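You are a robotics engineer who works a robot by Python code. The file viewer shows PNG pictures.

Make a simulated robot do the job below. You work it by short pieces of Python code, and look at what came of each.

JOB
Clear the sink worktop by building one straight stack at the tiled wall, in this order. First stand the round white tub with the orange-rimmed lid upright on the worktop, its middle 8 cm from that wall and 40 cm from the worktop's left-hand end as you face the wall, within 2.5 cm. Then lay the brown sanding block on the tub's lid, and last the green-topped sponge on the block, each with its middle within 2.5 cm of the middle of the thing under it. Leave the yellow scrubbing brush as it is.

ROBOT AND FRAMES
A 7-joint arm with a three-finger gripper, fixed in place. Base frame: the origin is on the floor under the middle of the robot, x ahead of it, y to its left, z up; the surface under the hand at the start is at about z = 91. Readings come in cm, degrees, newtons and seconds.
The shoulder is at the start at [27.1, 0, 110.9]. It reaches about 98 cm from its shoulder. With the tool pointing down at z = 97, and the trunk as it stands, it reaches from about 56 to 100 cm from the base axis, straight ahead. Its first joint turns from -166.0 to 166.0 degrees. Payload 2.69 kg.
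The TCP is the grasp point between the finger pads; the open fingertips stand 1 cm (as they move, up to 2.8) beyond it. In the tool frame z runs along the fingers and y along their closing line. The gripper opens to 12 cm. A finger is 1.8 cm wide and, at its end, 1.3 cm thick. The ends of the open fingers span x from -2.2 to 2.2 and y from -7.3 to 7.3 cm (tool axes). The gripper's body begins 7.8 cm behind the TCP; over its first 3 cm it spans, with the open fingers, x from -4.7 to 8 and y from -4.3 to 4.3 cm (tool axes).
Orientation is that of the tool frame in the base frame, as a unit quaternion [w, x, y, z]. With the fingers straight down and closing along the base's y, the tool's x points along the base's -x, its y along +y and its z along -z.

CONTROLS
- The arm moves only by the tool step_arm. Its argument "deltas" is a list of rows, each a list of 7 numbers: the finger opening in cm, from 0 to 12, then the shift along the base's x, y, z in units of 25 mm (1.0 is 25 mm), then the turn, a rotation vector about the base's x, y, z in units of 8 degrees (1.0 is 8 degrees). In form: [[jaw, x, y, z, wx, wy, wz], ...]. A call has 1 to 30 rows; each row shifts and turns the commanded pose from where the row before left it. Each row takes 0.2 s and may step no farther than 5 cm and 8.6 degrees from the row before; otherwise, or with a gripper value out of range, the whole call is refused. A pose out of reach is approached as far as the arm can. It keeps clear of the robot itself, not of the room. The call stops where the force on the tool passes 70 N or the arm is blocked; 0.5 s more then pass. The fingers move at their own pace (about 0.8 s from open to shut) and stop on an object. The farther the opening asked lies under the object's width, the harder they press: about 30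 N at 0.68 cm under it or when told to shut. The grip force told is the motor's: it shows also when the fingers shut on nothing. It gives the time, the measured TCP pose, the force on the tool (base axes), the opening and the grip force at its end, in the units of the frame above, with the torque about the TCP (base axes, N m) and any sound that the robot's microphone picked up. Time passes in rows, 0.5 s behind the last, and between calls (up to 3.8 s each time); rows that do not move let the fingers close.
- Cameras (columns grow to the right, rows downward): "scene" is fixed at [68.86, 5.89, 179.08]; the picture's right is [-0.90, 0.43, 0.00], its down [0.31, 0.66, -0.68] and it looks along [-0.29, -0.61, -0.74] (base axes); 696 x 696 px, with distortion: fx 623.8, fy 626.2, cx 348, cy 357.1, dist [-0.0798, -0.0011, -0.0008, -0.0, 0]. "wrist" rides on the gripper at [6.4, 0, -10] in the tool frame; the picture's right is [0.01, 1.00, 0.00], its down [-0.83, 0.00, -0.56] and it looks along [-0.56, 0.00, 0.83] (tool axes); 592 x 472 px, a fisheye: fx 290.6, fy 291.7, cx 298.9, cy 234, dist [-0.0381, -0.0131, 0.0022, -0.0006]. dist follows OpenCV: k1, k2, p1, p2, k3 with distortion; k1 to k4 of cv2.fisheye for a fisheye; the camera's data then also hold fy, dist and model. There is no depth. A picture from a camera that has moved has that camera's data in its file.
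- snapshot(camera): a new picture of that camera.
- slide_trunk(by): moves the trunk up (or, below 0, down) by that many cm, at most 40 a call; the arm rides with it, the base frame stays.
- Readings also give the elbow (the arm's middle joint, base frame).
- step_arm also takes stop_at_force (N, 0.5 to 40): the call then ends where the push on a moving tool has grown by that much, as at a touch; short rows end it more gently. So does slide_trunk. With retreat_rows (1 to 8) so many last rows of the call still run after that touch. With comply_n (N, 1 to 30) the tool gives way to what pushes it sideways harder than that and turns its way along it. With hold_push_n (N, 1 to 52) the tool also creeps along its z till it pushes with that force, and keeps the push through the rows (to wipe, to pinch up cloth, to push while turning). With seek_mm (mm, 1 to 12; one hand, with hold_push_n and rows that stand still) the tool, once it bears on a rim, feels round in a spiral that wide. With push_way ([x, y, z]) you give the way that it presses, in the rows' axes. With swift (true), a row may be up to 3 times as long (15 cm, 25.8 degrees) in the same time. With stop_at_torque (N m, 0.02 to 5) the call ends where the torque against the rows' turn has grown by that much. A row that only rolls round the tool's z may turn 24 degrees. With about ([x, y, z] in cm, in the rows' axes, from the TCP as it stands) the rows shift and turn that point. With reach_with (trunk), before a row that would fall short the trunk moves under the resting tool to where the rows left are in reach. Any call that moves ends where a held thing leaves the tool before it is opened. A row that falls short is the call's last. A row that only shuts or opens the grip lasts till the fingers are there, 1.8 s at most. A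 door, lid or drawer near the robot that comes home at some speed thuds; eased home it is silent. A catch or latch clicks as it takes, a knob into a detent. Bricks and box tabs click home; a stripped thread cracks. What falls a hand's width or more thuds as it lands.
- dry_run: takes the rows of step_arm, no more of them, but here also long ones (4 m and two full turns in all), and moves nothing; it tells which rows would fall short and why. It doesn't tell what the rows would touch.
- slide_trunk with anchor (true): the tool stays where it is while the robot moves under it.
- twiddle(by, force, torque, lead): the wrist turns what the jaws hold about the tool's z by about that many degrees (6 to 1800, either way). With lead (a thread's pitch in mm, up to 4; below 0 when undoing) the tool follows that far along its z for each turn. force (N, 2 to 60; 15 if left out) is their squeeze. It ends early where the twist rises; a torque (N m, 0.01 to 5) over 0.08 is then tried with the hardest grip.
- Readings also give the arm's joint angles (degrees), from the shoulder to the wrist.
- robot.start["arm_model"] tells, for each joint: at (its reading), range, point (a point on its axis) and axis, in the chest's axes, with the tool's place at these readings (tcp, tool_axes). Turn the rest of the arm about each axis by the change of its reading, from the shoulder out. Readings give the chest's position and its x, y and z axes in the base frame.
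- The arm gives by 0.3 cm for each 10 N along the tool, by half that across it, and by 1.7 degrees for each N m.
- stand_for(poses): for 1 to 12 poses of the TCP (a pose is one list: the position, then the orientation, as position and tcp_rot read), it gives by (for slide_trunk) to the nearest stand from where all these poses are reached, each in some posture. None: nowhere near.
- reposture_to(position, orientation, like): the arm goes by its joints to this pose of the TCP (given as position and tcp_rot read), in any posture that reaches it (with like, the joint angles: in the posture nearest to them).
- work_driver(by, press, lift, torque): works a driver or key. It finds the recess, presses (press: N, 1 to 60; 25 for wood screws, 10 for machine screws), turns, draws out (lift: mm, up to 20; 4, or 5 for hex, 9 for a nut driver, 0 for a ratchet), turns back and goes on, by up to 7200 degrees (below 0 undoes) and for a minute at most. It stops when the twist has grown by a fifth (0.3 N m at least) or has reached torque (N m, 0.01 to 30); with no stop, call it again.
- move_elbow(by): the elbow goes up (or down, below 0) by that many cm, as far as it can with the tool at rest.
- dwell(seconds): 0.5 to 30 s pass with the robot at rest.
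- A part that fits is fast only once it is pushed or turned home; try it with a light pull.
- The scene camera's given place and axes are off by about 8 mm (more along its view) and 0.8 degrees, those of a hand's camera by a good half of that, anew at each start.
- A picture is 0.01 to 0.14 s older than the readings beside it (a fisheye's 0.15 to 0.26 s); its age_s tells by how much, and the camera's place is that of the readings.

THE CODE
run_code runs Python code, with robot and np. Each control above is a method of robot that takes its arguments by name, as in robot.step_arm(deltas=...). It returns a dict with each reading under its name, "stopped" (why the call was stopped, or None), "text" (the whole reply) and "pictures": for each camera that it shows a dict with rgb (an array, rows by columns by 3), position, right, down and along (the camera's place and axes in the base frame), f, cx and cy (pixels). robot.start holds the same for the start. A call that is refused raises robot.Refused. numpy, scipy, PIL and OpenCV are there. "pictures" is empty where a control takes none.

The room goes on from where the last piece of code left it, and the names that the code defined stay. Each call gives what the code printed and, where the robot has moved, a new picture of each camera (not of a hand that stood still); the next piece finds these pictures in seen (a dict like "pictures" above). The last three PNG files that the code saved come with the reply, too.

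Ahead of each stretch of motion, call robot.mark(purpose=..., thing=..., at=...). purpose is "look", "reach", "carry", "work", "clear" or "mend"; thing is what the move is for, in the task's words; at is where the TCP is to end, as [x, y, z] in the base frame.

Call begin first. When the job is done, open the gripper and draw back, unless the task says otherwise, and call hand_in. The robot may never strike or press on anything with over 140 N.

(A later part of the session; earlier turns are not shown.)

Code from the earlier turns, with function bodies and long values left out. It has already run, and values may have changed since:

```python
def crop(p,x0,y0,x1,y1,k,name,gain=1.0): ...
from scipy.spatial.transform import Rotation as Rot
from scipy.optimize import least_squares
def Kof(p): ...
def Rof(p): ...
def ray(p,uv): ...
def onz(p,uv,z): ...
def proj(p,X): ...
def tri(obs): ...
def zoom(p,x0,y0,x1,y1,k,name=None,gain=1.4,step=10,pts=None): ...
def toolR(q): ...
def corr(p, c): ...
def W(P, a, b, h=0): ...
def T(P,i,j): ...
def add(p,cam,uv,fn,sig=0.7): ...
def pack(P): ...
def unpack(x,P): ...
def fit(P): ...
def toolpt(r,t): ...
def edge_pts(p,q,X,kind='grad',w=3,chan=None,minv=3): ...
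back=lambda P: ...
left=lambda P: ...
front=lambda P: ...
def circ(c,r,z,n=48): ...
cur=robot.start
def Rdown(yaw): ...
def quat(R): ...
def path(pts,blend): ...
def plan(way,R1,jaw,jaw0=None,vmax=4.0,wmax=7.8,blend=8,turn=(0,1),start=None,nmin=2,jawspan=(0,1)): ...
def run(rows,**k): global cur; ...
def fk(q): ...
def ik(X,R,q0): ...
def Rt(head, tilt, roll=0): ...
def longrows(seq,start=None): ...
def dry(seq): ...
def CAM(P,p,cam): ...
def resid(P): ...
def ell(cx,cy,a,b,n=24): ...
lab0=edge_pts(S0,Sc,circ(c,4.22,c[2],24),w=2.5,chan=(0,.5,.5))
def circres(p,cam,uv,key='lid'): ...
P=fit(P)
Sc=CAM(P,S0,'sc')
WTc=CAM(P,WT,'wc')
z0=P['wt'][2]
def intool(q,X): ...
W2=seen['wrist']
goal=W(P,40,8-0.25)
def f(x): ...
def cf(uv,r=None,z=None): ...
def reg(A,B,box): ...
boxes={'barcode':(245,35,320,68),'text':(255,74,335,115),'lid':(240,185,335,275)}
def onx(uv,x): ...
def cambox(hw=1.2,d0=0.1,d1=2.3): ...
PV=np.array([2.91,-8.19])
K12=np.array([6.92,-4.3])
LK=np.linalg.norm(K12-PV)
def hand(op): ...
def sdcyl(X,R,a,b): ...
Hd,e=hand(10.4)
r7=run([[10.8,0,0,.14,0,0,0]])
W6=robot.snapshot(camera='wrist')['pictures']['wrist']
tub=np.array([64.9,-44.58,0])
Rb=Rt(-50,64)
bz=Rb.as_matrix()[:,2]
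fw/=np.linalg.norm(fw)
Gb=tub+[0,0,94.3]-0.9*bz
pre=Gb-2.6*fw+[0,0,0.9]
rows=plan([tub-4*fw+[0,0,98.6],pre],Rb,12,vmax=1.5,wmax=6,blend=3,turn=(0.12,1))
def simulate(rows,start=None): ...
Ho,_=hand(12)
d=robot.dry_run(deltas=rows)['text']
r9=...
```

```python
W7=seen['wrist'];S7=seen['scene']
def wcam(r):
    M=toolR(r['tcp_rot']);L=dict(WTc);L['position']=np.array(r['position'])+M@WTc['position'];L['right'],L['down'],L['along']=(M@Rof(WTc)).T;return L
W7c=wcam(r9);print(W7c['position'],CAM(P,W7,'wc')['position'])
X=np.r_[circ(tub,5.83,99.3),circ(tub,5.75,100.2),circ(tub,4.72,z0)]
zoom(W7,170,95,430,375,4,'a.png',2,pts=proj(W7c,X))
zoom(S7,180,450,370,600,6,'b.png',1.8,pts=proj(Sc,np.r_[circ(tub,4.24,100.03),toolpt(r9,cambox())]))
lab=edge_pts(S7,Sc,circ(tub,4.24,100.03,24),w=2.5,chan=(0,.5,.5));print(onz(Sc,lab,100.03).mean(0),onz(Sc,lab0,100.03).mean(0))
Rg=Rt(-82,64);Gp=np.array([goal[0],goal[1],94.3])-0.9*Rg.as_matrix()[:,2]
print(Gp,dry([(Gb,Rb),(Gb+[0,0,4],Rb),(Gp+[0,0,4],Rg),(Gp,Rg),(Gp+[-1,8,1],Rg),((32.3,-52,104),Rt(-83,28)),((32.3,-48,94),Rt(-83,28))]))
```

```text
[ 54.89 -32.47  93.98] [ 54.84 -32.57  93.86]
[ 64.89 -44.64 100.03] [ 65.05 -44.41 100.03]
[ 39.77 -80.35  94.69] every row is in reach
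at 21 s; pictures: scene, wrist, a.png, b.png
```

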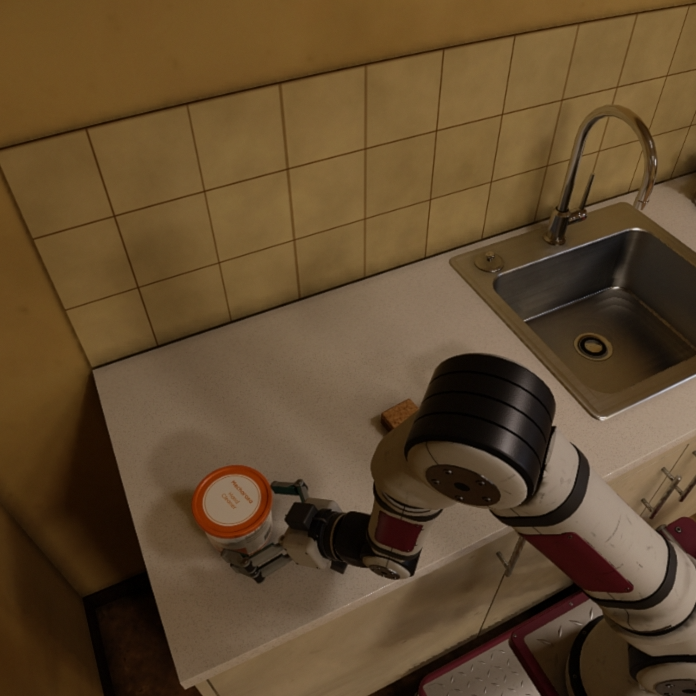

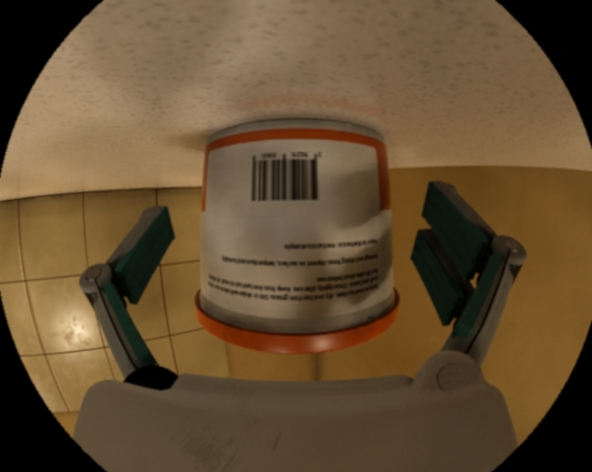

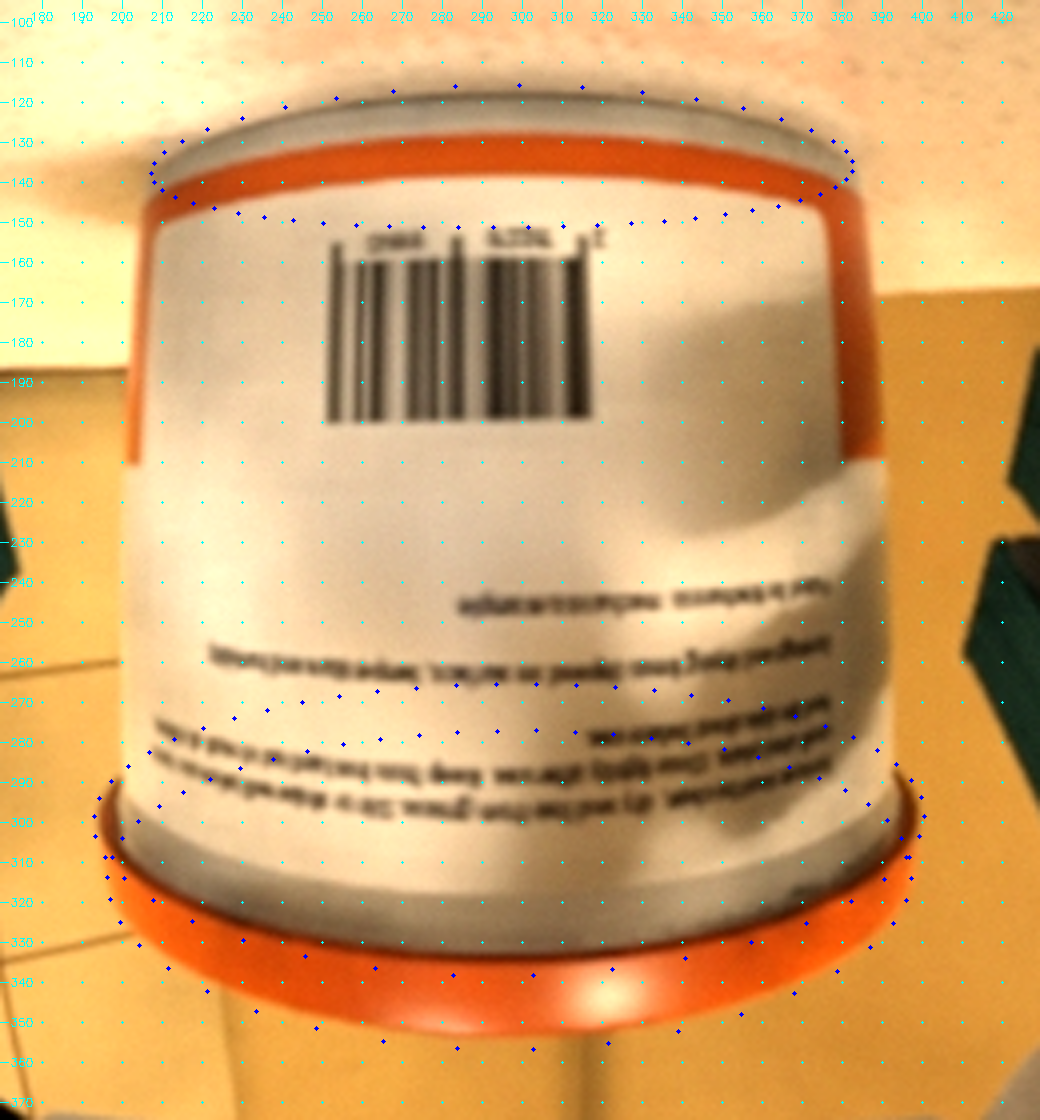

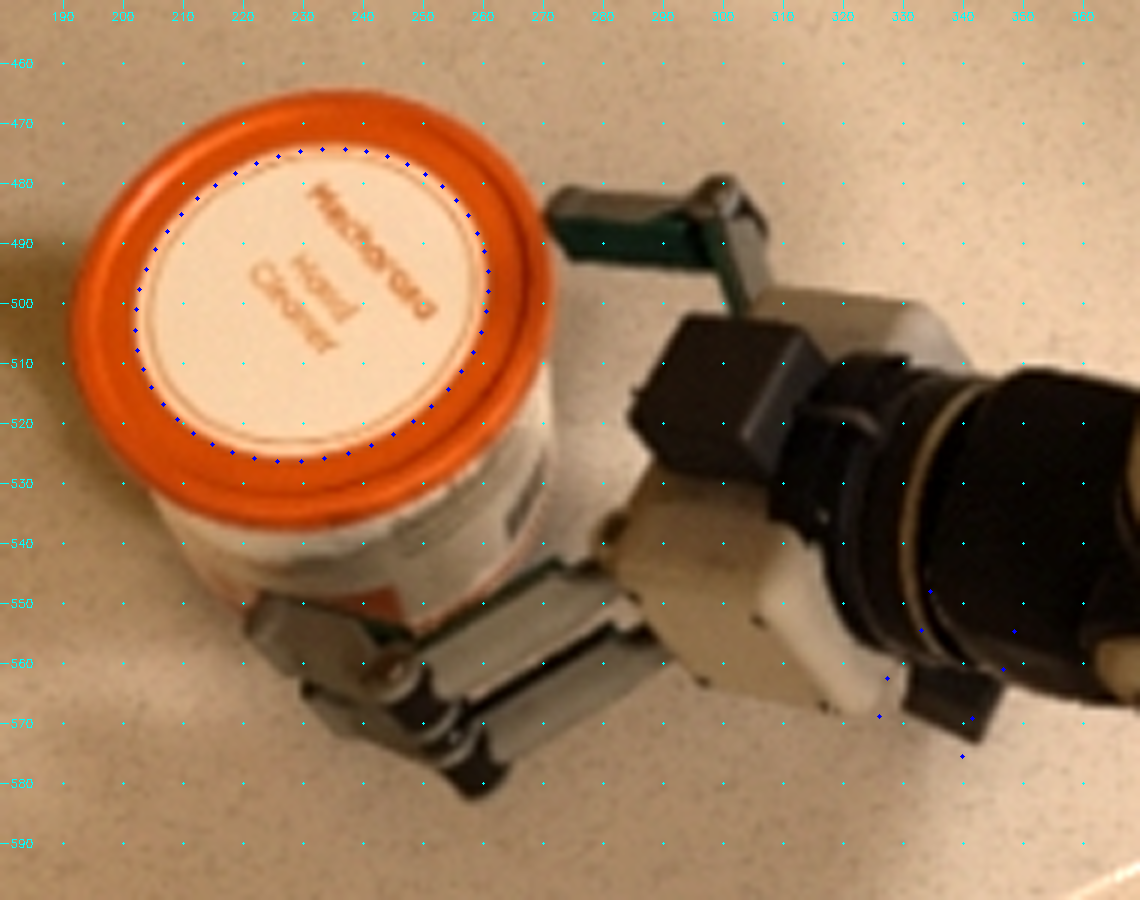

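```python
tub=np.array([64.9,-44.65,0]);Gb=tub+[0,0,94.3]-0.9*bz
r10=run(plan([Gb-1.2*fw+[0,0,.1],Gb],None,12,vmax=0.9,blend=2),stop_at_force=5);print(Gb)
if r10['stopped'] is None:
    r11=run([[9.8,0,0,0,0,0,0]]*3)
```

```text
t: 22.6
position: [64.48, -44.27, 94.61]
tcp_rot: [0.48, 0.362, 0.768, -0.219]
contact_force: [0.0, -0.1, 0.3]
torque: [0.0, 0.02, 0.02]
opening: 12.01
gripper_force: 0.0
joint angles: [38.8, 39.6, -12.6, 132.5, -3.2, -55.3, 10.1]
elbow: [48.39, -18.15, 138.68]
joints allow a turn about the tool's z of: [290.0, -290.0]
trunk travel left (down, up): [-40.6, 18.0]
chest position: [27.18, 0.0, 110.79]
chest axes: [[1.0, 0.0, -0.0008], [0.0, 1.0, 0.0005], [0.0008, -0.0005, 1.0]]
[ 64.38 -44.03  94.69]
t: 23.8
position: [64.51, -44.15, 94.49]
tcp_rot: [0.48, 0.359, 0.769, -0.223]
contact_force: [0.8, 1.0, 0.6]
mean force: [0.21, 0.3, 0.34]
torque: [0.02, 0.1, -0.09]
opening: 10.34
gripper_force: 24.1
joint angles: [38.5, 39.6, -12.8, 132.5, -2.6, -55.4, 9.7]
elbow: [48.32, -18.23, 138.52]
joints allow a turn about the tool's z of: [290.0, -290.0]
trunk travel left (down, up): [-40.6, 18.0]
chest position: [27.19, 0.0, 110.78]
chest axes: [[1.0, 0.0, -0.0008], [0.0, 1.0, 0.0005], [0.0008, -0.0005, 1.0]]
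at 24 s; pictures: scene, wrist
```

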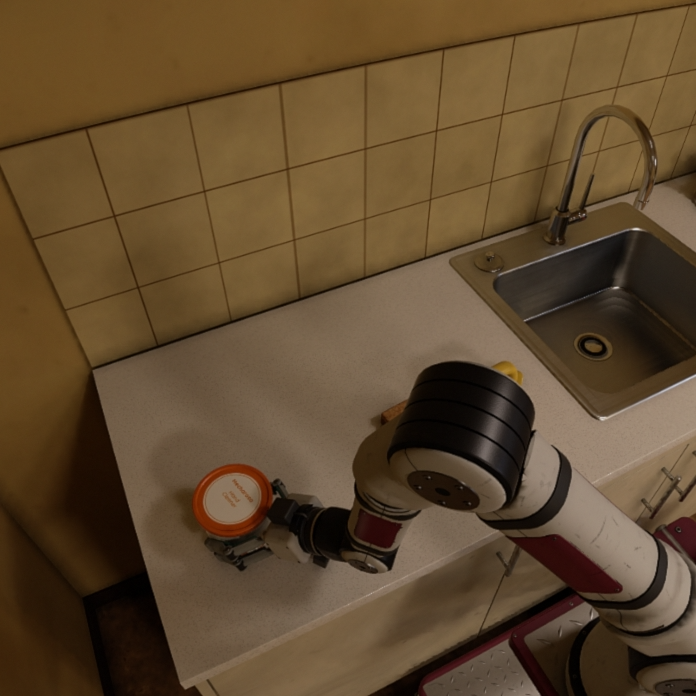

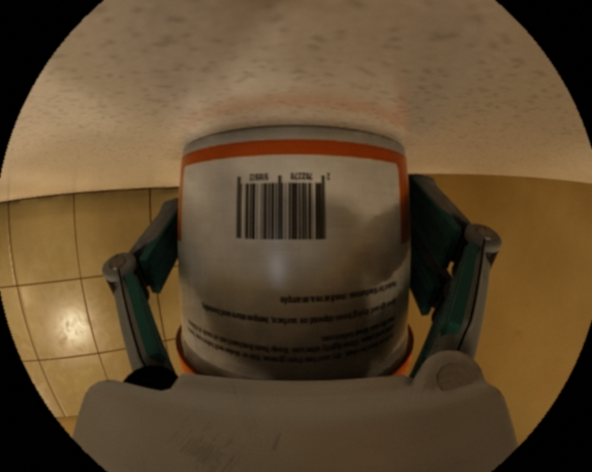

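```python
W8=seen['wrist']
pg=np.array([64.5,-44.2,94.55]);off=Rb.inv().apply(tub+[0,0,94.3]-pg)
Gp=np.array([goal[0],goal[1],94.3])-Rg.apply(off)
robot.mark(purpose='carry',thing='round white tub with the orange-rimmed lid',at=Gp.round(1).tolist())
r12=run(plan([np.array(cur['position'])+[0,0,2.5]],None,9.5,vmax=1.0))
W9=robot.snapshot(camera='wrist')['pictures']['wrist']
sl=reg(W8,W9,(225,135,345,250));print('slip px',sl)
if r12['contact_force'][2]<-3 and np.abs(sl).max()<8 and 'heard' not in r12['text']:
    rows=plan([np.array(cur['position'])+[-2,-3,2],Gp+[2,3,4.5],Gp+[0,0,2.0]],Rg,9.5,vmax=3.0,blend=6)
    r13=run(rows);print(Gp)
```

```text
t: 24.9
position: [64.69, -44.16, 97.19]
tcp_rot: [0.478, 0.362, 0.769, -0.222]
contact_force: [-0.2, 0.6, -10.7]
torque: [0.05, 0.02, 0.02]
opening: 10.34
gripper_force: 29.2
joint angles: [38.0, 35.6, -13.1, 133.0, -2.9, -51.7, 9.5]
elbow: [47.07, -16.66, 140.76]
joints allow a turn about the tool's z of: [290.0, -290.0]
trunk travel left (down, up): [-40.6, 18.0]
chest position: [27.17, -0.12, 110.84]
chest axes: [[1.0, 0.0, -0.0011], [0.0, 1.0, 0.0007], [0.0011, -0.0007, 1.0]]
slip px [ 0.08 -0.52]
t: 29.6
position: [39.57, -80.47, 96.38]
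tcp_rot: [0.403, 0.553, 0.641, -0.347]
contact_force: [-0.3, -0.1, -9.3]
torque: [0.07, -0.01, 0.01]
opening: 10.34
gripper_force: 29.7
joint angles: [69.4, 56.1, -18.6, 84.1, -12.9, -24.1, 26.5]
elbow: [38.04, -32.76, 129.44]
joints allow a turn about the tool's z of: [310.0, -310.0]
trunk travel left (down, up): [-40.6, 18.0]
chest position: [27.18, -0.15, 110.8]
chest axes: [[1.0, 0.0, -0.0008], [0.0, 1.0, 0.0016], [0.0008, -0.0016, 1.0]]
[ 39.78 -80.56  94.55]
at 30 s; pictures: scene, wrist
```

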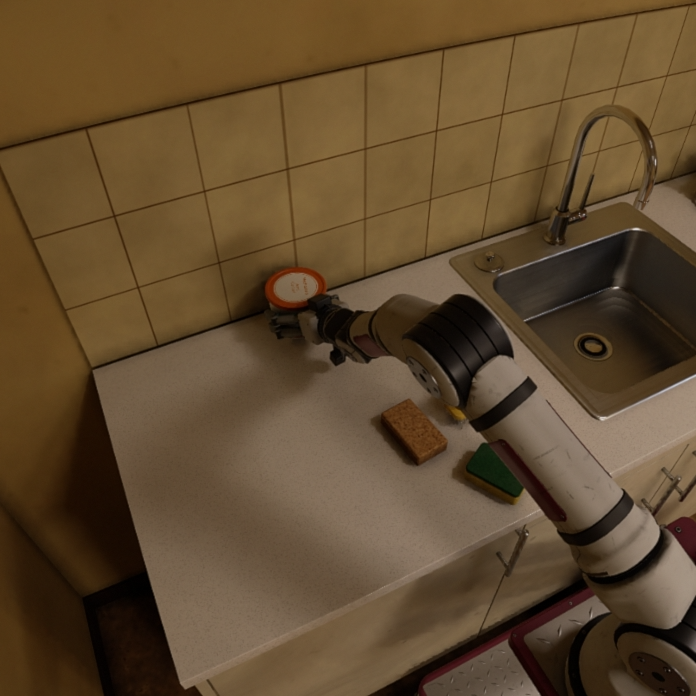

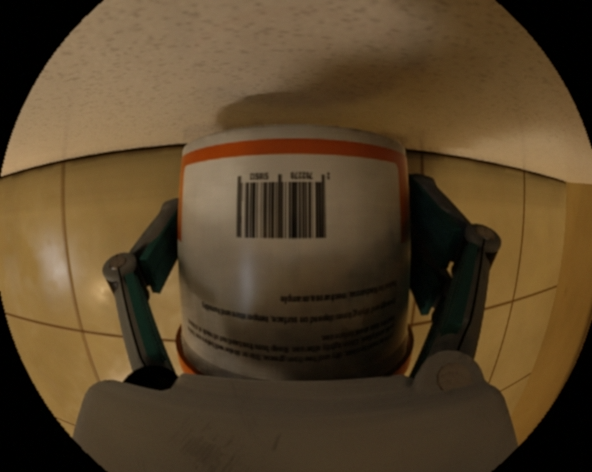

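```python
W10=seen['wrist'];S10=seen['scene'];W10c=wcam(r13)
print(reg(W8,W10,(225,135,345,250)))
X=[T(P,i,j) for i in range(5) for j in range(2)]+[W(P,a,0) for a in (0,13.25,28.5,59.1,74.4)]
zoom(W10,0,120,592,400,2,'a.png',2.2,20,pts=proj(W10c,X))
lc=toolpt(r13,off)+[0,0,5.73];print('lid by pose',lc)
lab=edge_pts(S10,Sc,circ(lc,4.24,lc[2],24),w=3,chan=(0,.5,.5));Y=onz(Sc,lab,lc[2])
print('lid by scene',least_squares(lambda x:np.linalg.norm(Y[:,:2]-x,axis=1)-4.24,lc[:2],loss='soft_l1',f_scale=.1).x)
zoom(S10,240,240,380,380,6,'b.png',1.8,pts=proj(Sc,circ(lc,4.24,lc[2],24)))
```

```text
[ 0.27 -0.85]
lid by pose [ 39.68 -81.06 101.86]
lid by scene [ 39.49 -81.24]
at 30 s; pictures: a.png, b.png
```

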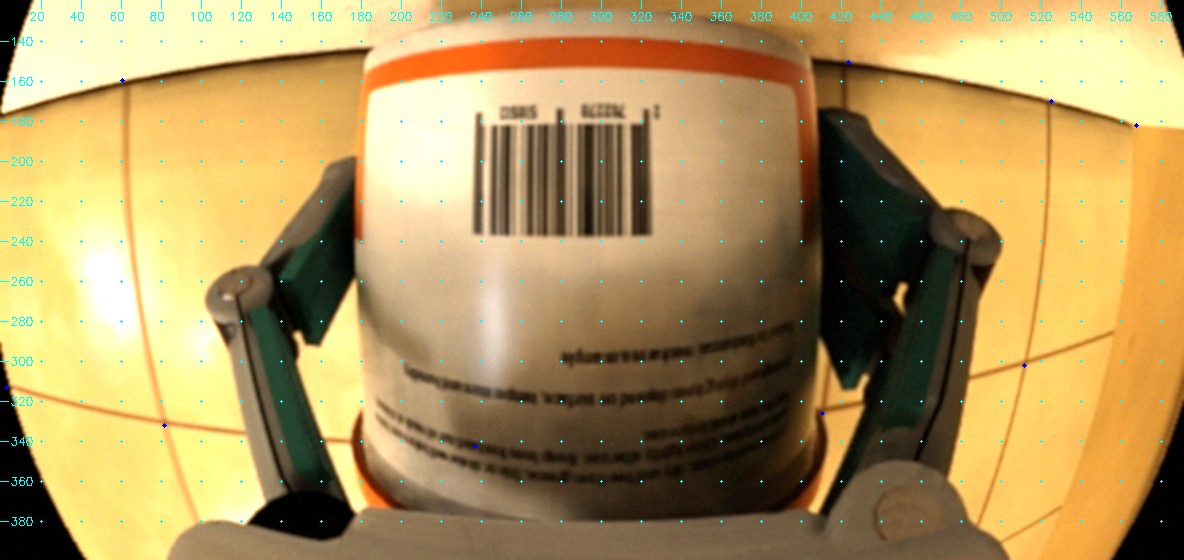

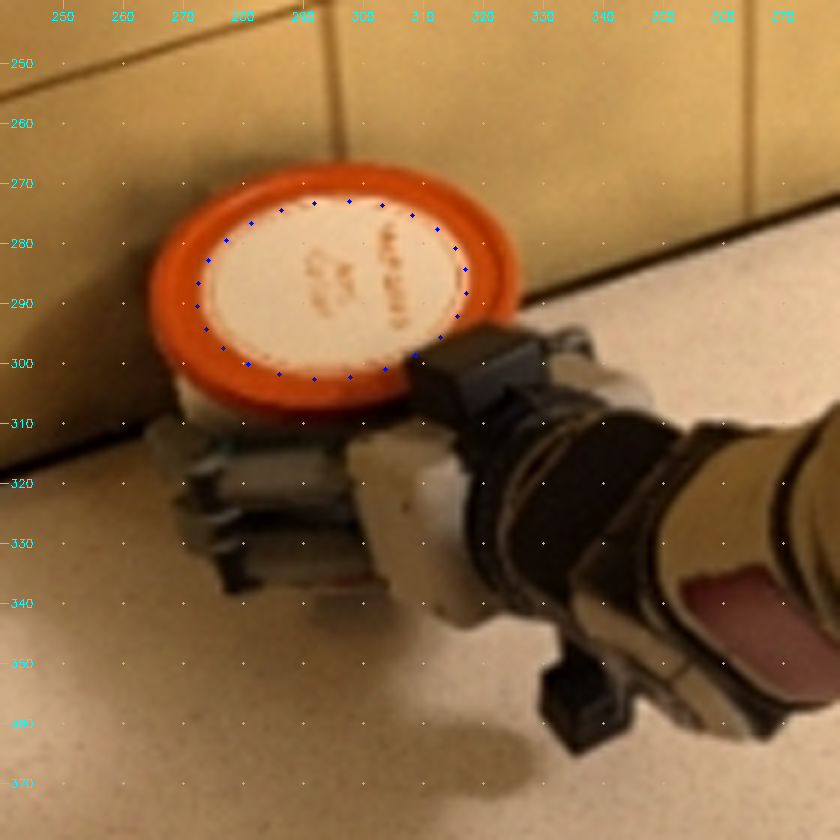

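```python
st=[(.12,0,-.4),(.13,0,-.5),(0,0,-.4),(0,0,-.3)]+[(0,0,-.17)]*7
r14=run([[9.5]+list(np.array(d)/2.5)+[0,0,0] for d in st],stop_at_force=8)
blk=np.mean([P[k] for k in('b0','b1','b2','b3')],0);d=(P['b0']+P['b1']-P['b2']-P['b3'])/2;hb=np.degrees(np.arctan2(d[1],d[0]));print(blk,hb)
Rk=Rt(hb,28);kz=Rk.as_matrix()[:,2];kf=np.array([kz[0],kz[1],0]);kf/=np.linalg.norm(kf)
Gk=np.array([blk[0],blk[1],94.65])-0.8*kf;Hk=Gk-5.5*kz
gf=np.array([np.cos(np.radians(-82)),np.sin(np.radians(-82)),0]);p=np.array(cur['position'])
rows=plan([p-4*gf+[0,0,.8],p-13*gf+[0,0,7],Hk+[.5,-4,3],Hk],Rk,8,jaw0=12,jawspan=(.3,.8),vmax=3.2,blend=6,turn=(.08,.7))
def sdbox(X,c,head,hl,hw,ztop):
    Y=Rot.from_euler('z',-head,degrees=True).apply(X-np.array([c[0],c[1],0]));d=np.c_[abs(Y[:,0])-hl,abs(Y[:,1])-hw,Y[:,2]-ztop]
    return np.linalg.norm(np.maximum(d,0),axis=1)+np.minimum(d.max(1),0)
tub2=np.array([39.85,-81.15,0])
for r,(X,R) in zip(rows,simulate(rows)):
    A=R.apply(np.concatenate(list(hand(r[0])[0].values())))+X
    print(X,round(r[0],1),'lid %.2f block %.2f low %.1f'%(sdcyl(A-tub2,5.86,99.2,100.3).min(),sdbox(A,blk,hb,5.5,3.1,93.6).min(),A[:,2].min()))
print(robot.dry_run(deltas=rows)['text'])
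```

```text
t: 31.9
position: [39.88, -80.56, 94.73]
tcp_rot: [0.404, 0.553, 0.641, -0.347]
contact_force: [-0.1, 2.0, -6.4]
torque: [-0.05, 0.05, 0.01]
opening: 10.34
gripper_force: 30.1
joint angles: [68.9, 58.3, -19.2, 83.3, -11.4, -25.3, 26.1]
elbow: [38.58, -33.33, 128.41]
joints allow a turn about the tool's z of: [310.0, -310.0]
trunk travel left (down, up): [-40.6, 18.0]
chest position: [27.18, -0.14, 110.8]
chest axes: [[1.0, 0.0, -0.0007], [0.0, 1.0, 0.0014], [0.0007, -0.0014, 1.0]]
stopped in row 9: the force on the tool changed by as much as was asked; the commanded pose now lies on the row's line, as far along as the tool got
[ 32.24 -48.3   93.57] -83.10222198726622
[ 39.77 -79.8   94.88] 12.0 lid 1.39 block 12.51 low 91.9
[ 39.48 -77.74  95.38] 12.0 lid 1.80 block 10.48 low 92.4
[ 39.12 -75.15  96.68] 12.0 lid 1.87 block 8.03 low 94.3
[ 38.76 -72.62  98.3 ] 12.0 lid 3.10 block 6.55 low 95.9
[ 38.36 -70.07  99.88] 12.0 lid 5.02 block 7.11 low 97.5
[ 37.78 -67.33 101.03] 11.3 lid 7.03 block 8.75 low 98.5
[ 37.05 -64.47 101.71] 10.7 lid 9.29 block 10.12 low 99.1
[ 36.2  -61.58 101.98] 10.1 lid 11.73 block 10.29 low 99.2
[ 35.32 -58.69 102.1 ] 9.5 lid 14.36 block 7.95 low 99.3
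[ 34.43 -55.79 102.22] 8.8 lid 17.14 block 6.39 low 99.3
[ 33.55 -52.9  102.3 ] 8.2 lid 19.99 block 5.92 low 99.3
[ 32.74 -49.99 102.09] 8.0 lid 22.92 block 5.54 low 99.0
[ 32.13 -47.28 101.23] 8.0 lid 25.66 block 4.64 low 98.1
[ 31.91 -45.56  99.97] 8.0 lid 27.39 block 3.41 low 96.9
[ 31.83 -44.94  99.51] 8.0 lid 28.03 block 2.96 low 96.4
every row is in reach
at 32 s; pictures: scene, wrist
```

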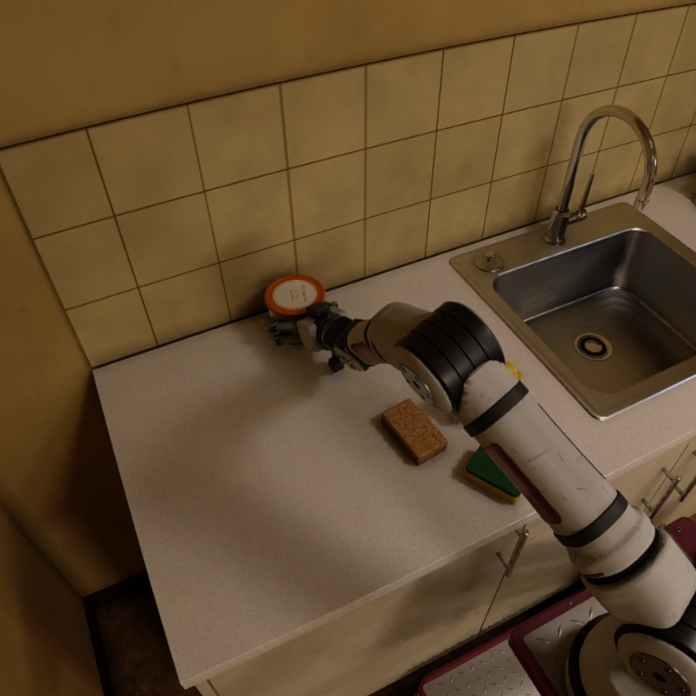

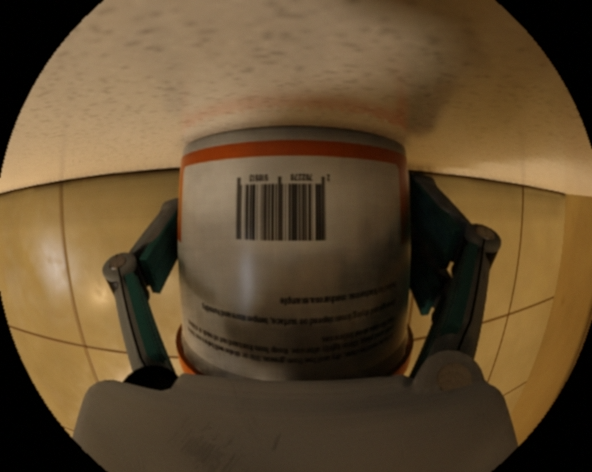

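```python
bk=p-11*gf+[0,0,5.5]
robot.mark(purpose='clear',thing='round white tub with the orange-rimmed lid',at=bk.round(1).tolist())
rows=plan([p-4*gf+[0,0,1.0],bk],Rt(-82.3,52),12,vmax=2.8,blend=6,turn=(.2,1))
r15=run([[9.5,0,0,-.08,0,0,0],[11,0,0,0,0,0,0],[12,0,0,0,0,0,0]]+rows)
robot.mark(purpose='reach',thing='brown sanding block',at=Gk.round(1).tolist())
r16=run(plan([Hk+[.5,-4,3],Hk],Rk,8,jaw0=12,jawspan=(0,.7),vmax=3.5,blend=6,turn=(0,.75)));print(Hk)
```

```text
t: 34.9
position: [38.37, -69.5, 100.0]
tcp_rot: [0.328, 0.593, 0.676, -0.29]
contact_force: [-0.6, -0.3, -0.3]
torque: [-0.03, 0.0, 0.03]
opening: 11.99
gripper_force: 0.1
joint angles: [69.0, 38.9, -15.2, 103.6, -18.8, -14.4, 26.5]
elbow: [36.23, -26.04, 139.21]
joints allow a turn about the tool's z of: [310.0, -310.0]
trunk travel left (down, up): [-40.6, 18.0]
chest position: [27.1, -0.17, 110.76]
chest axes: [[1.0, 0.0, -0.0006], [0.0, 1.0, 0.0009], [0.0006, -0.0009, 1.0]]
t: 37.9
position: [31.95, -45.12, 99.21]
tcp_rot: [0.184, 0.641, 0.728, -0.16]
contact_force: [-0.3, 0.8, 0.2]
torque: [0.02, -0.02, 0.0]
opening: 7.99
gripper_force: 0.1
joint angles: [92.5, 13.8, 8.8, 135.5, -24.5, 2.8, 22.6]
elbow: [27.13, -13.01, 147.76]
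joints allow a turn about the tool's z of: [250.0, -250.0]
trunk travel left (down, up): [-40.6, 18.0]
chest position: [27.09, -0.13, 110.76]
chest axes: [[1.0, 0.0, -0.0006], [0.0, 1.0, 0.0005], [0.0006, -0.0005, 1.0]]
[ 31.83 -44.94  99.51]
at 38 s; pictures: scene, wrist
```

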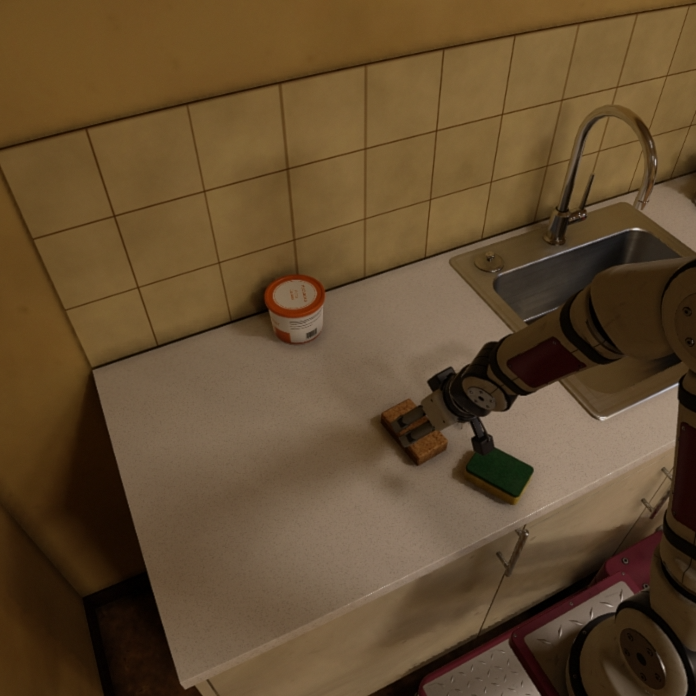

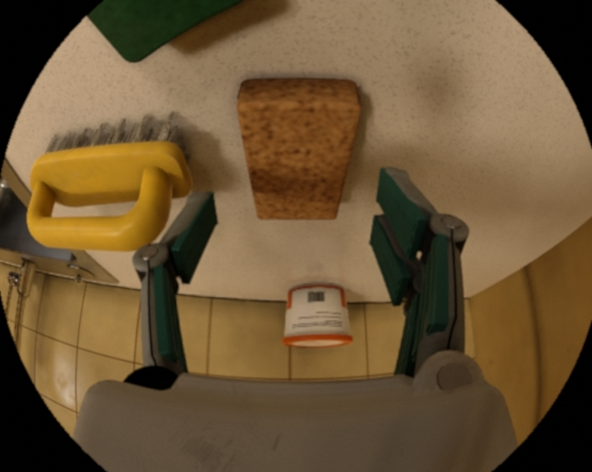

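```python
W11=seen['wrist'];S11=seen['scene'];W11c=wcam(r16);print(W11c['position'],CAM(P,W11,'wc')['position'])
B=np.array([P[k] for k in('b0','b1','b2','b3')]);B2=B.copy();B2[:,2]=z0
lab=edge_pts(S11,Sc,circ(tub2,4.24,100.03,24),w=3,chan=(0,.5,.5));Y=onz(Sc,lab,100.03)
print('tub by scene',least_squares(lambda x:np.linalg.norm(Y[:,:2]-x,axis=1)-4.24,tub2[:2],loss='soft_l1',f_scale=.1).x)
zoom(W11,130,55,480,360,4,'a.png',1.7,pts=np.r_[proj(W11c,np.r_[B,B2,circ(tub2,5.8,100.2,16),circ(tub2,4.72,z0,16)]),proj(WTc,[(.9,-4,2.32),(-.9,-4,2.32),(2.2,4,2.32),(-2.2,4,2.32)])])
print(onz(W11c,[(337,219),(258,219),(237,96),(361,98)],93.57))
print('brush end',onz(W11c,[(192,185),(180,148)],94.3))
```

```text
[ 30.66 -34.39 104.92] [ 30.56 -34.4  105.1 ]
tub by scene [ 39.78 -81.43]
[[ 36.1  -52.84  93.57]
 [ 30.09 -53.59  93.57]
 [ 28.86 -42.42  93.57]
 [ 34.63 -41.79  93.57]]
brush end [[ 25.9  -48.67  94.3 ]
 [ 25.75 -45.36  94.3 ]]
at 38 s; pictures: a.png
```

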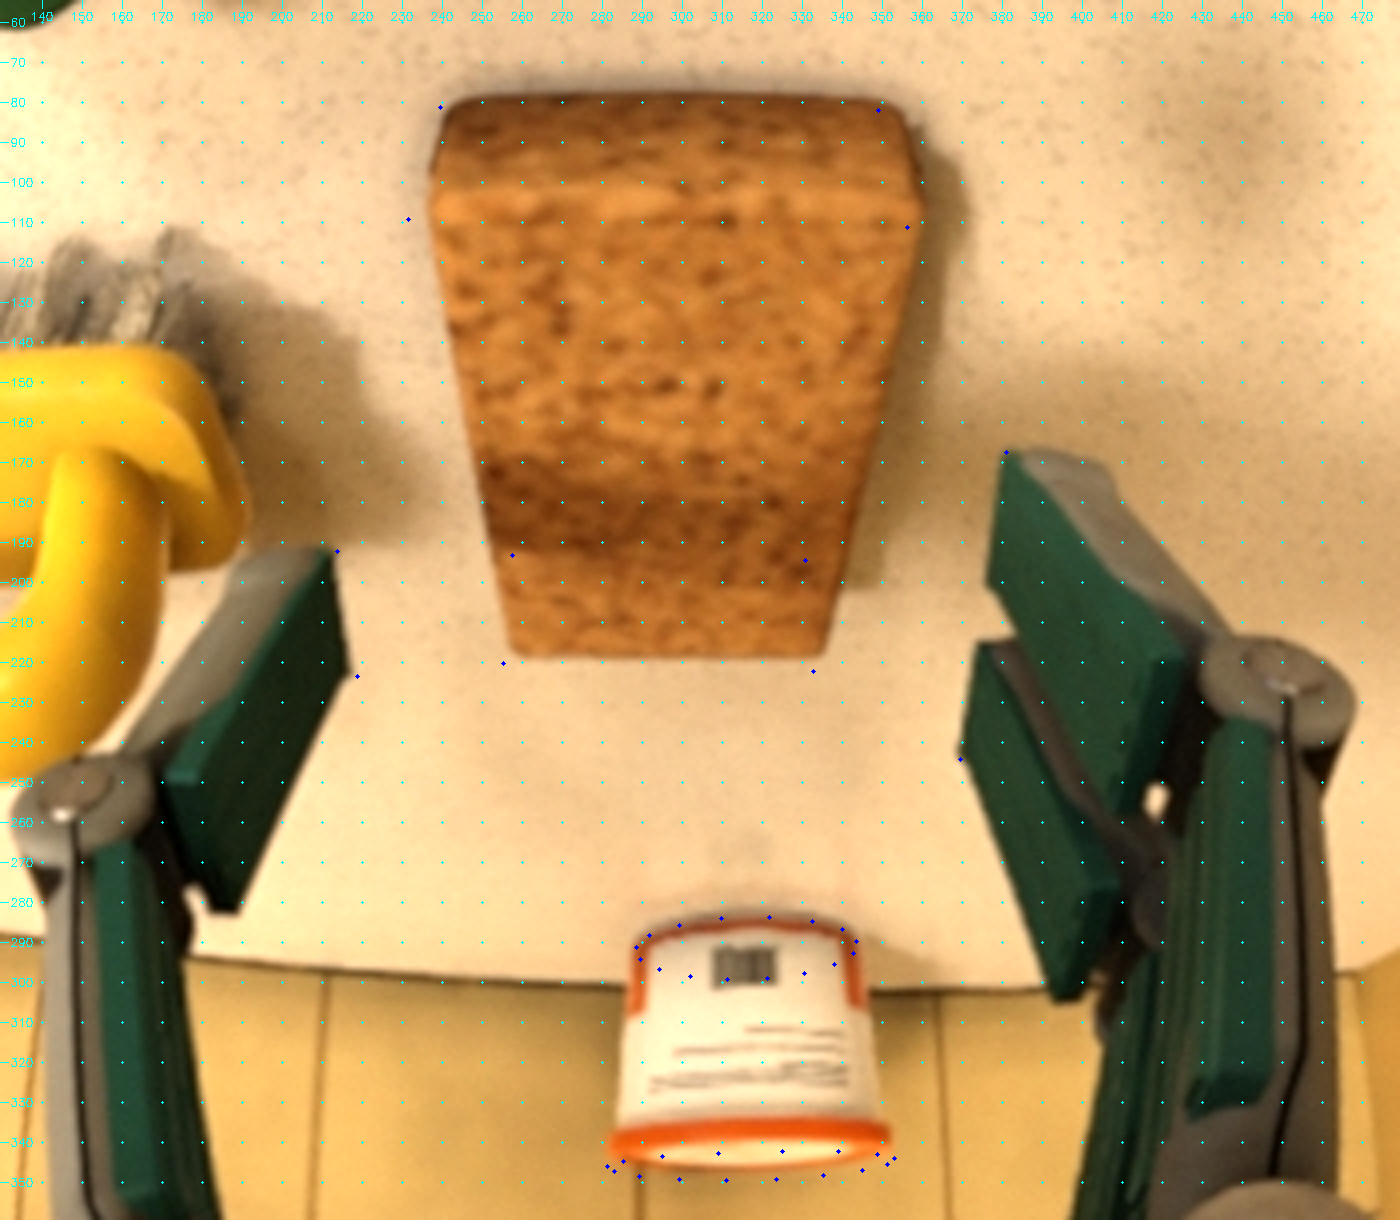

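```python
blk=np.array([32.4,-48.15,93.45]);Gk=np.array([blk[0],blk[1],94.55])-0.8*kf
r17=run(plan([Gk],Rk,8,vmax=1.3),stop_at_force=6);print(Gk)
if r17['stopped'] is None:
    r18=run([[6.6,0,0,0,0,0,0],[5.4,0,0,0,0,0,0],[5.4,0,0,0,0,0,0]])
```

```text
t: 40.5
position: [31.95, -47.34, 94.92]
tcp_rot: [0.18, 0.646, 0.724, -0.161]
contact_force: [0.2, -0.2, 0.0]
torque: [0.0, 0.01, 0.0]
opening: 7.99
gripper_force: 0.2
joint angles: [81.3, 22.2, -3.3, 133.0, -23.7, -3.4, 23.5]
elbow: [29.78, -18.34, 145.77]
joints allow a turn about the tool's z of: [260.0, -260.0]
trunk travel left (down, up): [-40.6, 18.0]
chest position: [27.09, -0.14, 110.76]
chest axes: [[1.0, 0.0, -0.0006], [0.0, 1.0, 0.0006], [0.0006, -0.0006, 1.0]]
[ 32.3  -47.36  94.55]
t: 41.7
position: [31.99, -47.32, 94.89]
tcp_rot: [0.18, 0.645, 0.725, -0.161]
contact_force: [-1.0, 0.0, 2.2]
mean force: [0.05, 0.02, 0.18]
torque: [0.06, -0.06, 0.01]
opening: 6.2
gripper_force: 29.6
joint angles: [81.0, 22.3, -3.5, 133.0, -23.6, -3.4, 23.4]
elbow: [29.76, -18.13, 145.7]
joints allow a turn about the tool's z of: [260.0, -260.0]
trunk travel left (down, up): [-40.6, 18.0]
chest position: [27.09, -0.13, 110.77]
chest axes: [[1.0, 0.0, -0.0005], [0.0, 1.0, 0.0006], [0.0005, -0.0006, 1.0]]
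at 42 s; pictures: scene, wrist
```

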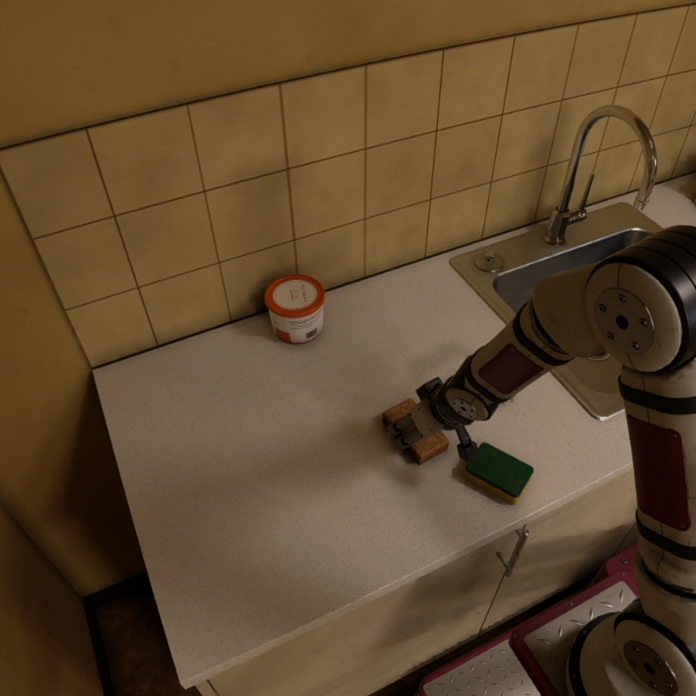

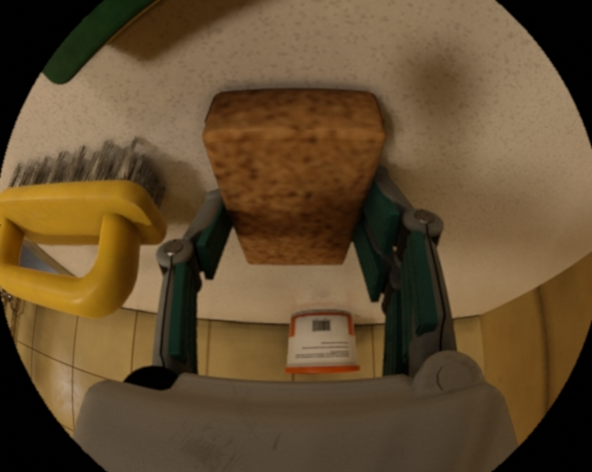

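```python
W12=seen['wrist'];W12c=wcam(r18)
C4=onz(W12c,[(344,264.5),(247,264.5),(202,132),(387,134)],93.45);print(C4,C4.mean(0))
offk=toolR(r18['tcp_rot']).T@(C4.mean(0)-r18['position']);offk[1]=0;print(offk)
tub2=np.array([39.88,-81.3,0]);Rp=Rt(-90,28)
Gq=tub2+[0,0,100.15+2.55]-Rp.apply(offk)
p=np.array(cur['position'])
rows=plan([p+[0,-1,8],Gq+[-2.5,12,4.5],Gq+[0,1.5,4],Gq+[0,0,2.2]],Rp,5.4,vmax=3.5,blend=8,turn=(.2,.9))
d=robot.dry_run(deltas=rows)['text'];print(d,Gq)
print(np.array([X for X,R in simulate(rows)]))
if d.startswith('every'):
    robot.mark(purpose='carry',thing='brown sanding block',at=Gq.round(1).tolist())
    r19=run(rows)
```

```text
[[ 35.94 -53.81  93.45]
 [ 29.55 -54.61  93.45]
 [ 28.37 -43.16  93.45]
 [ 34.55 -42.54  93.45]] [ 32.1  -48.53  93.45]
[-0.4   0.    1.84]
every row is in reach [ 39.88 -80.08 104.14]
[[ 31.99 -47.43  95.78]
 [ 31.99 -47.73  98.2 ]
 [ 32.2  -48.86 101.26]
 [ 32.87 -51.48 103.36]
 [ 33.69 -54.56 104.67]
 [ 34.56 -57.75 105.63]
 [ 35.44 -60.96 106.56]
 [ 36.31 -64.19 107.4 ]
 [ 37.17 -67.47 108.02]
 [ 38.01 -70.79 108.37]
 [ 38.82 -74.14 108.34]
 [ 39.55 -77.37 107.99]
 [ 39.88 -79.51 107.02]
 [ 39.88 -80.08 106.34]]
t: 45.7
position: [39.96, -80.05, 106.38]
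tcp_rot: [0.169, 0.687, 0.686, -0.169]
contact_force: [0.4, 1.0, 0.5]
torque: [0.02, 0.0, -0.01]
opening: 6.2
gripper_force: 29.8
joint angles: [84.8, 58.3, 15.9, 40.7, -22.5, 55.6, 19.1]
elbow: [31.02, -35.22, 128.31]
joints allow a turn about the tool's z of: [170.0, -200.0]
trunk travel left (down, up): [-40.6, 18.0]
chest position: [27.13, -0.05, 110.89]
chest axes: [[1.0, 0.0, -0.0006], [0.0, 1.0, 0.0013], [0.0006, -0.0013, 1.0]]
at 46 s; pictures: scene, wrist
```

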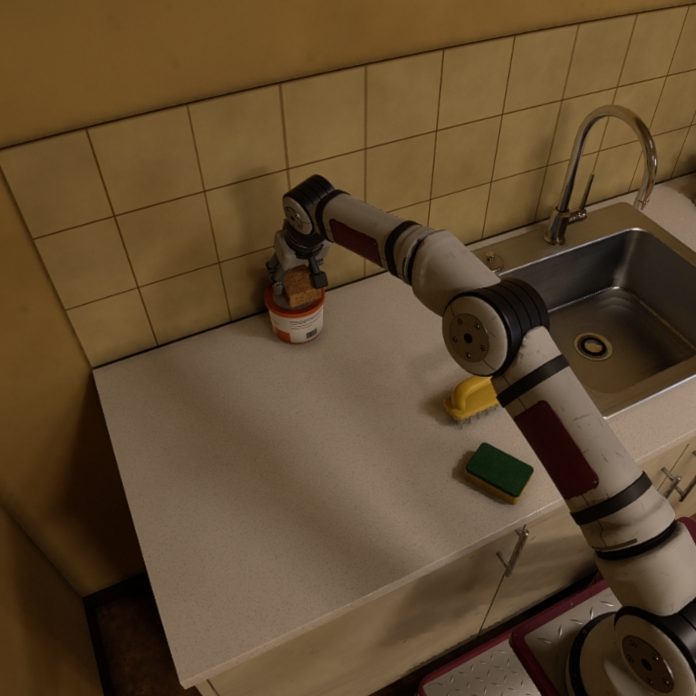

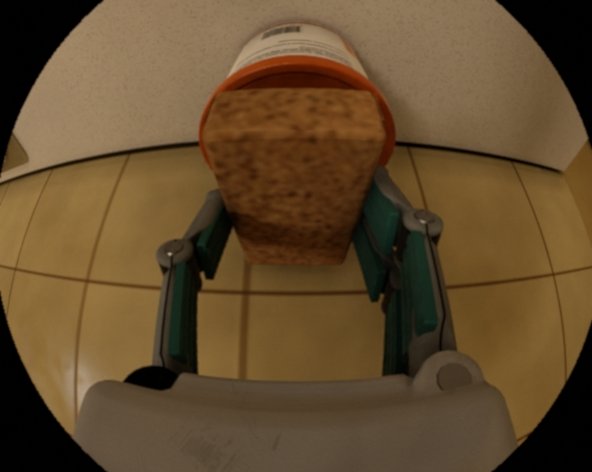

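```python
W13=seen['wrist'];W13c=wcam(r19);print(reg(W12,W13,(230,140,360,230)))
g=np.array([(200,135),(203,115),(212,95),(228,78),(250,65),(275,57.5),(298,55.5),(322,57.5),(345,65),(366,78),(382,96),(392,116),(395,135)],float)
e=edge_pts(W13,W13c,onz(W13c,g,99.3),w=3,chan=(1,0,-1));Y=onz(W13c,e,99.25)
print(least_squares(lambda x:np.linalg.norm(Y[:,:2]-x[:2],axis=1)-x[2],[40,-81,5.8]).x)
print(least_squares(lambda x:np.linalg.norm(onz(W13c,e,x[2])[:,:2]-x[:2],axis=1)-5.84,[40,-81,99.3]).x)
print('block',toolpt(r19,offk))
zoom(W13,170,10,430,290,4,'a.png',1.7,pts=proj(W13c,np.r_[circ(tub2,5.84,99.25),circ(tub2,4.72,z0)]))
zoom(seen['scene'],245,235,345,355,8,'b.png',1.8)
```

```text
[0.63 0.59]
[ 39.98 -81.57   6.  ]
[ 39.98 -81.24  99.61]
block [ 39.96 -81.26 104.93]
at 46 s; pictures: a.png, b.png
```

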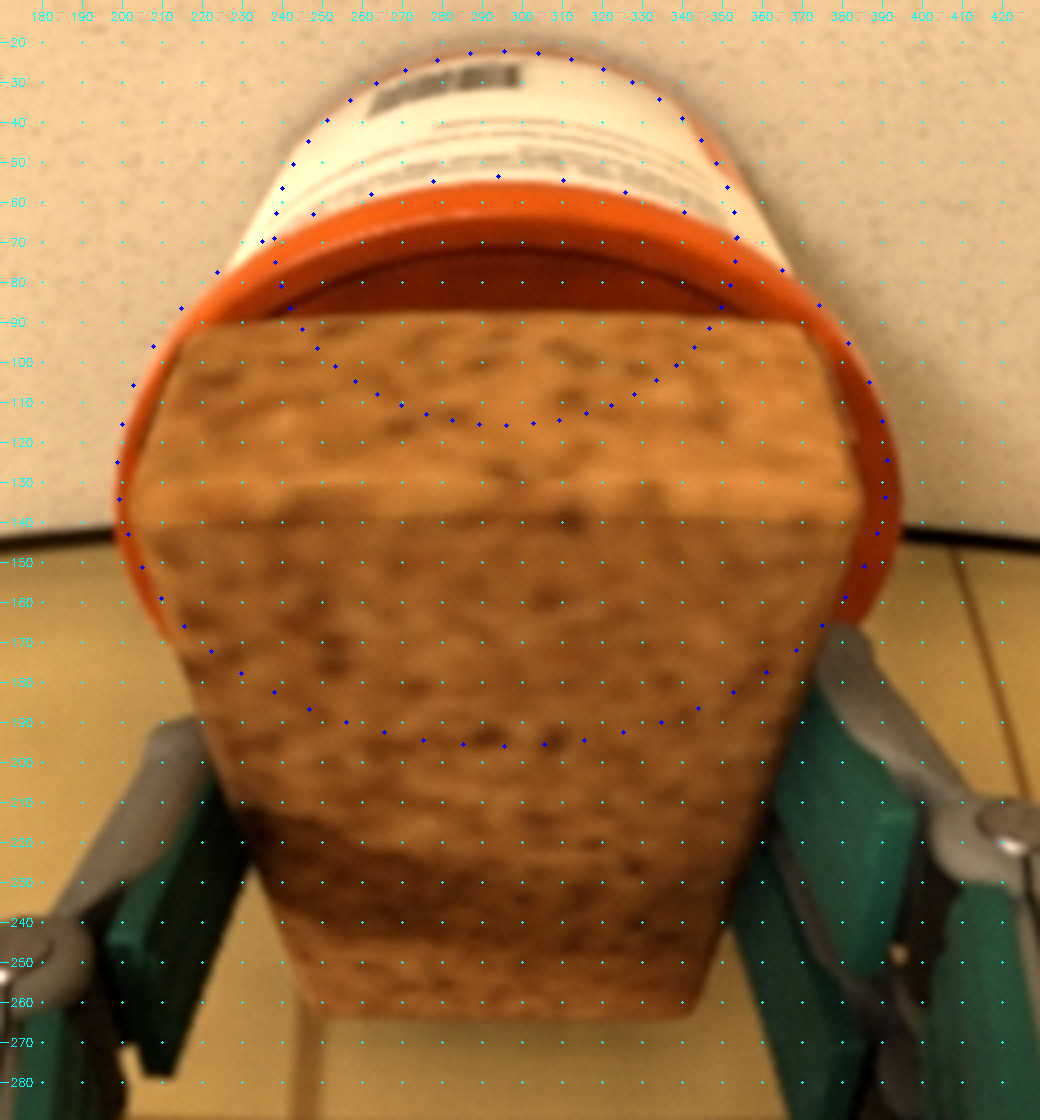

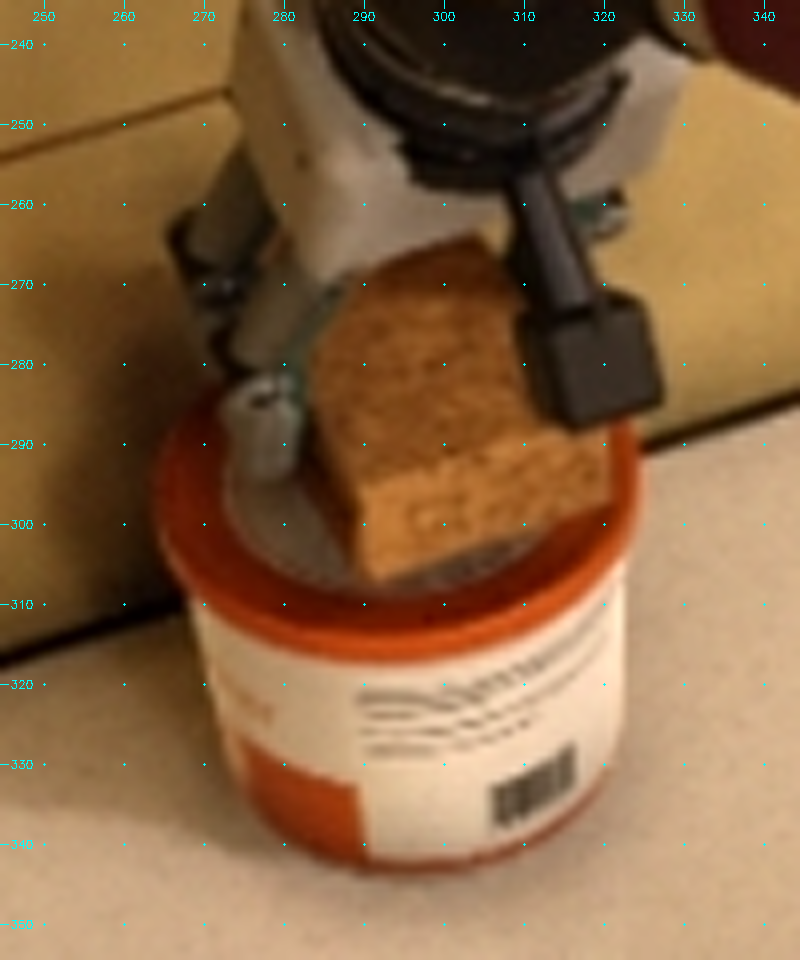

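```python
st=[(0.02,-.05,-.4),(0,-.05,-.5),(0,0,-.4),(0,0,-.3)]+[(0,0,-.17)]*7
r20=run([[5.4]+list(np.array(d)/2.5)+[0,0,0] for d in st],stop_at_force=4)
spc=np.array([24.2,-34.75,93.5])
for h,t in((-62,20),(-62,22),(-62,24),(118,28)):
    R=Rt(h,t);f_=np.array([np.cos(np.radians(h)),np.sin(np.radians(h)),0]);g=np.array([24.2,-34.75,94.6])-.8*f_
    print(h,t,dry([((40,-76,110),Rp),(g-5*R.as_matrix()[:,2],R),(g,R),(g+[1,-3,7],R),((40,-76,111),Rt(-90,t)),((40,-80.4,109),Rt(-90,t)),((40,-80.4,106.5),Rt(-90,t))]))
```

```text
t: 48.3
position: [39.89, -80.18, 104.14]
tcp_rot: [0.169, 0.687, 0.686, -0.171]
contact_force: [-0.4, -1.2, 0.1]
torque: [-0.02, 0.07, -0.02]
opening: 6.2
gripper_force: 29.5
joint angles: [84.7, 58.8, 15.2, 43.4, -22.6, 52.4, 19.9]
elbow: [31.28, -35.04, 128.01]
joints allow a turn about the tool's z of: [170.0, -200.0]
trunk travel left (down, up): [-40.7, 17.9]
chest position: [27.12, -0.05, 110.89]
chest axes: [[1.0, 0.0, -0.0006], [0.0, 1.0, 0.0012], [0.0006, -0.0012, 1.0]]
stopped in row 11: the force on the tool changed by as much as was asked; the commanded pose now lies on the row's line, as far along as the tool got
-62 20 would fall short: row 3, 6, 7 (row 3: joint 4 at its end (1 is at the shoulder); short by 5.0 cm and 0.0 degrees; no clear posture reaches the last pose from here; it does with the tool turned by [-21.0, -20.0, 7.0] degrees about the base axes; with reach_with the robot looks for a place from which the rows are in reach)
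-62 22 would fall short: row 2, 3, 6, 7 (row 2: joint 1, 4 at its end (1 is at the shoulder); short by 1.4 cm and 1.0 degrees; the last pose is in reach with the trunk moved by 5.0 cm; with reach_with the robot looks for a place from which the rows are in reach)
-62 24 would fall short: row 2, 3 (row 2: joint 1, 4 at its end (1 is at the shoulder); short by 2.5 cm and 1.0 degrees; another posture of the arm reaches the last pose; with reach_with the robot looks for a place from which the rows are in reach)
118 28 every row is in reach
at 48 s; pictures: scene, wrist
```

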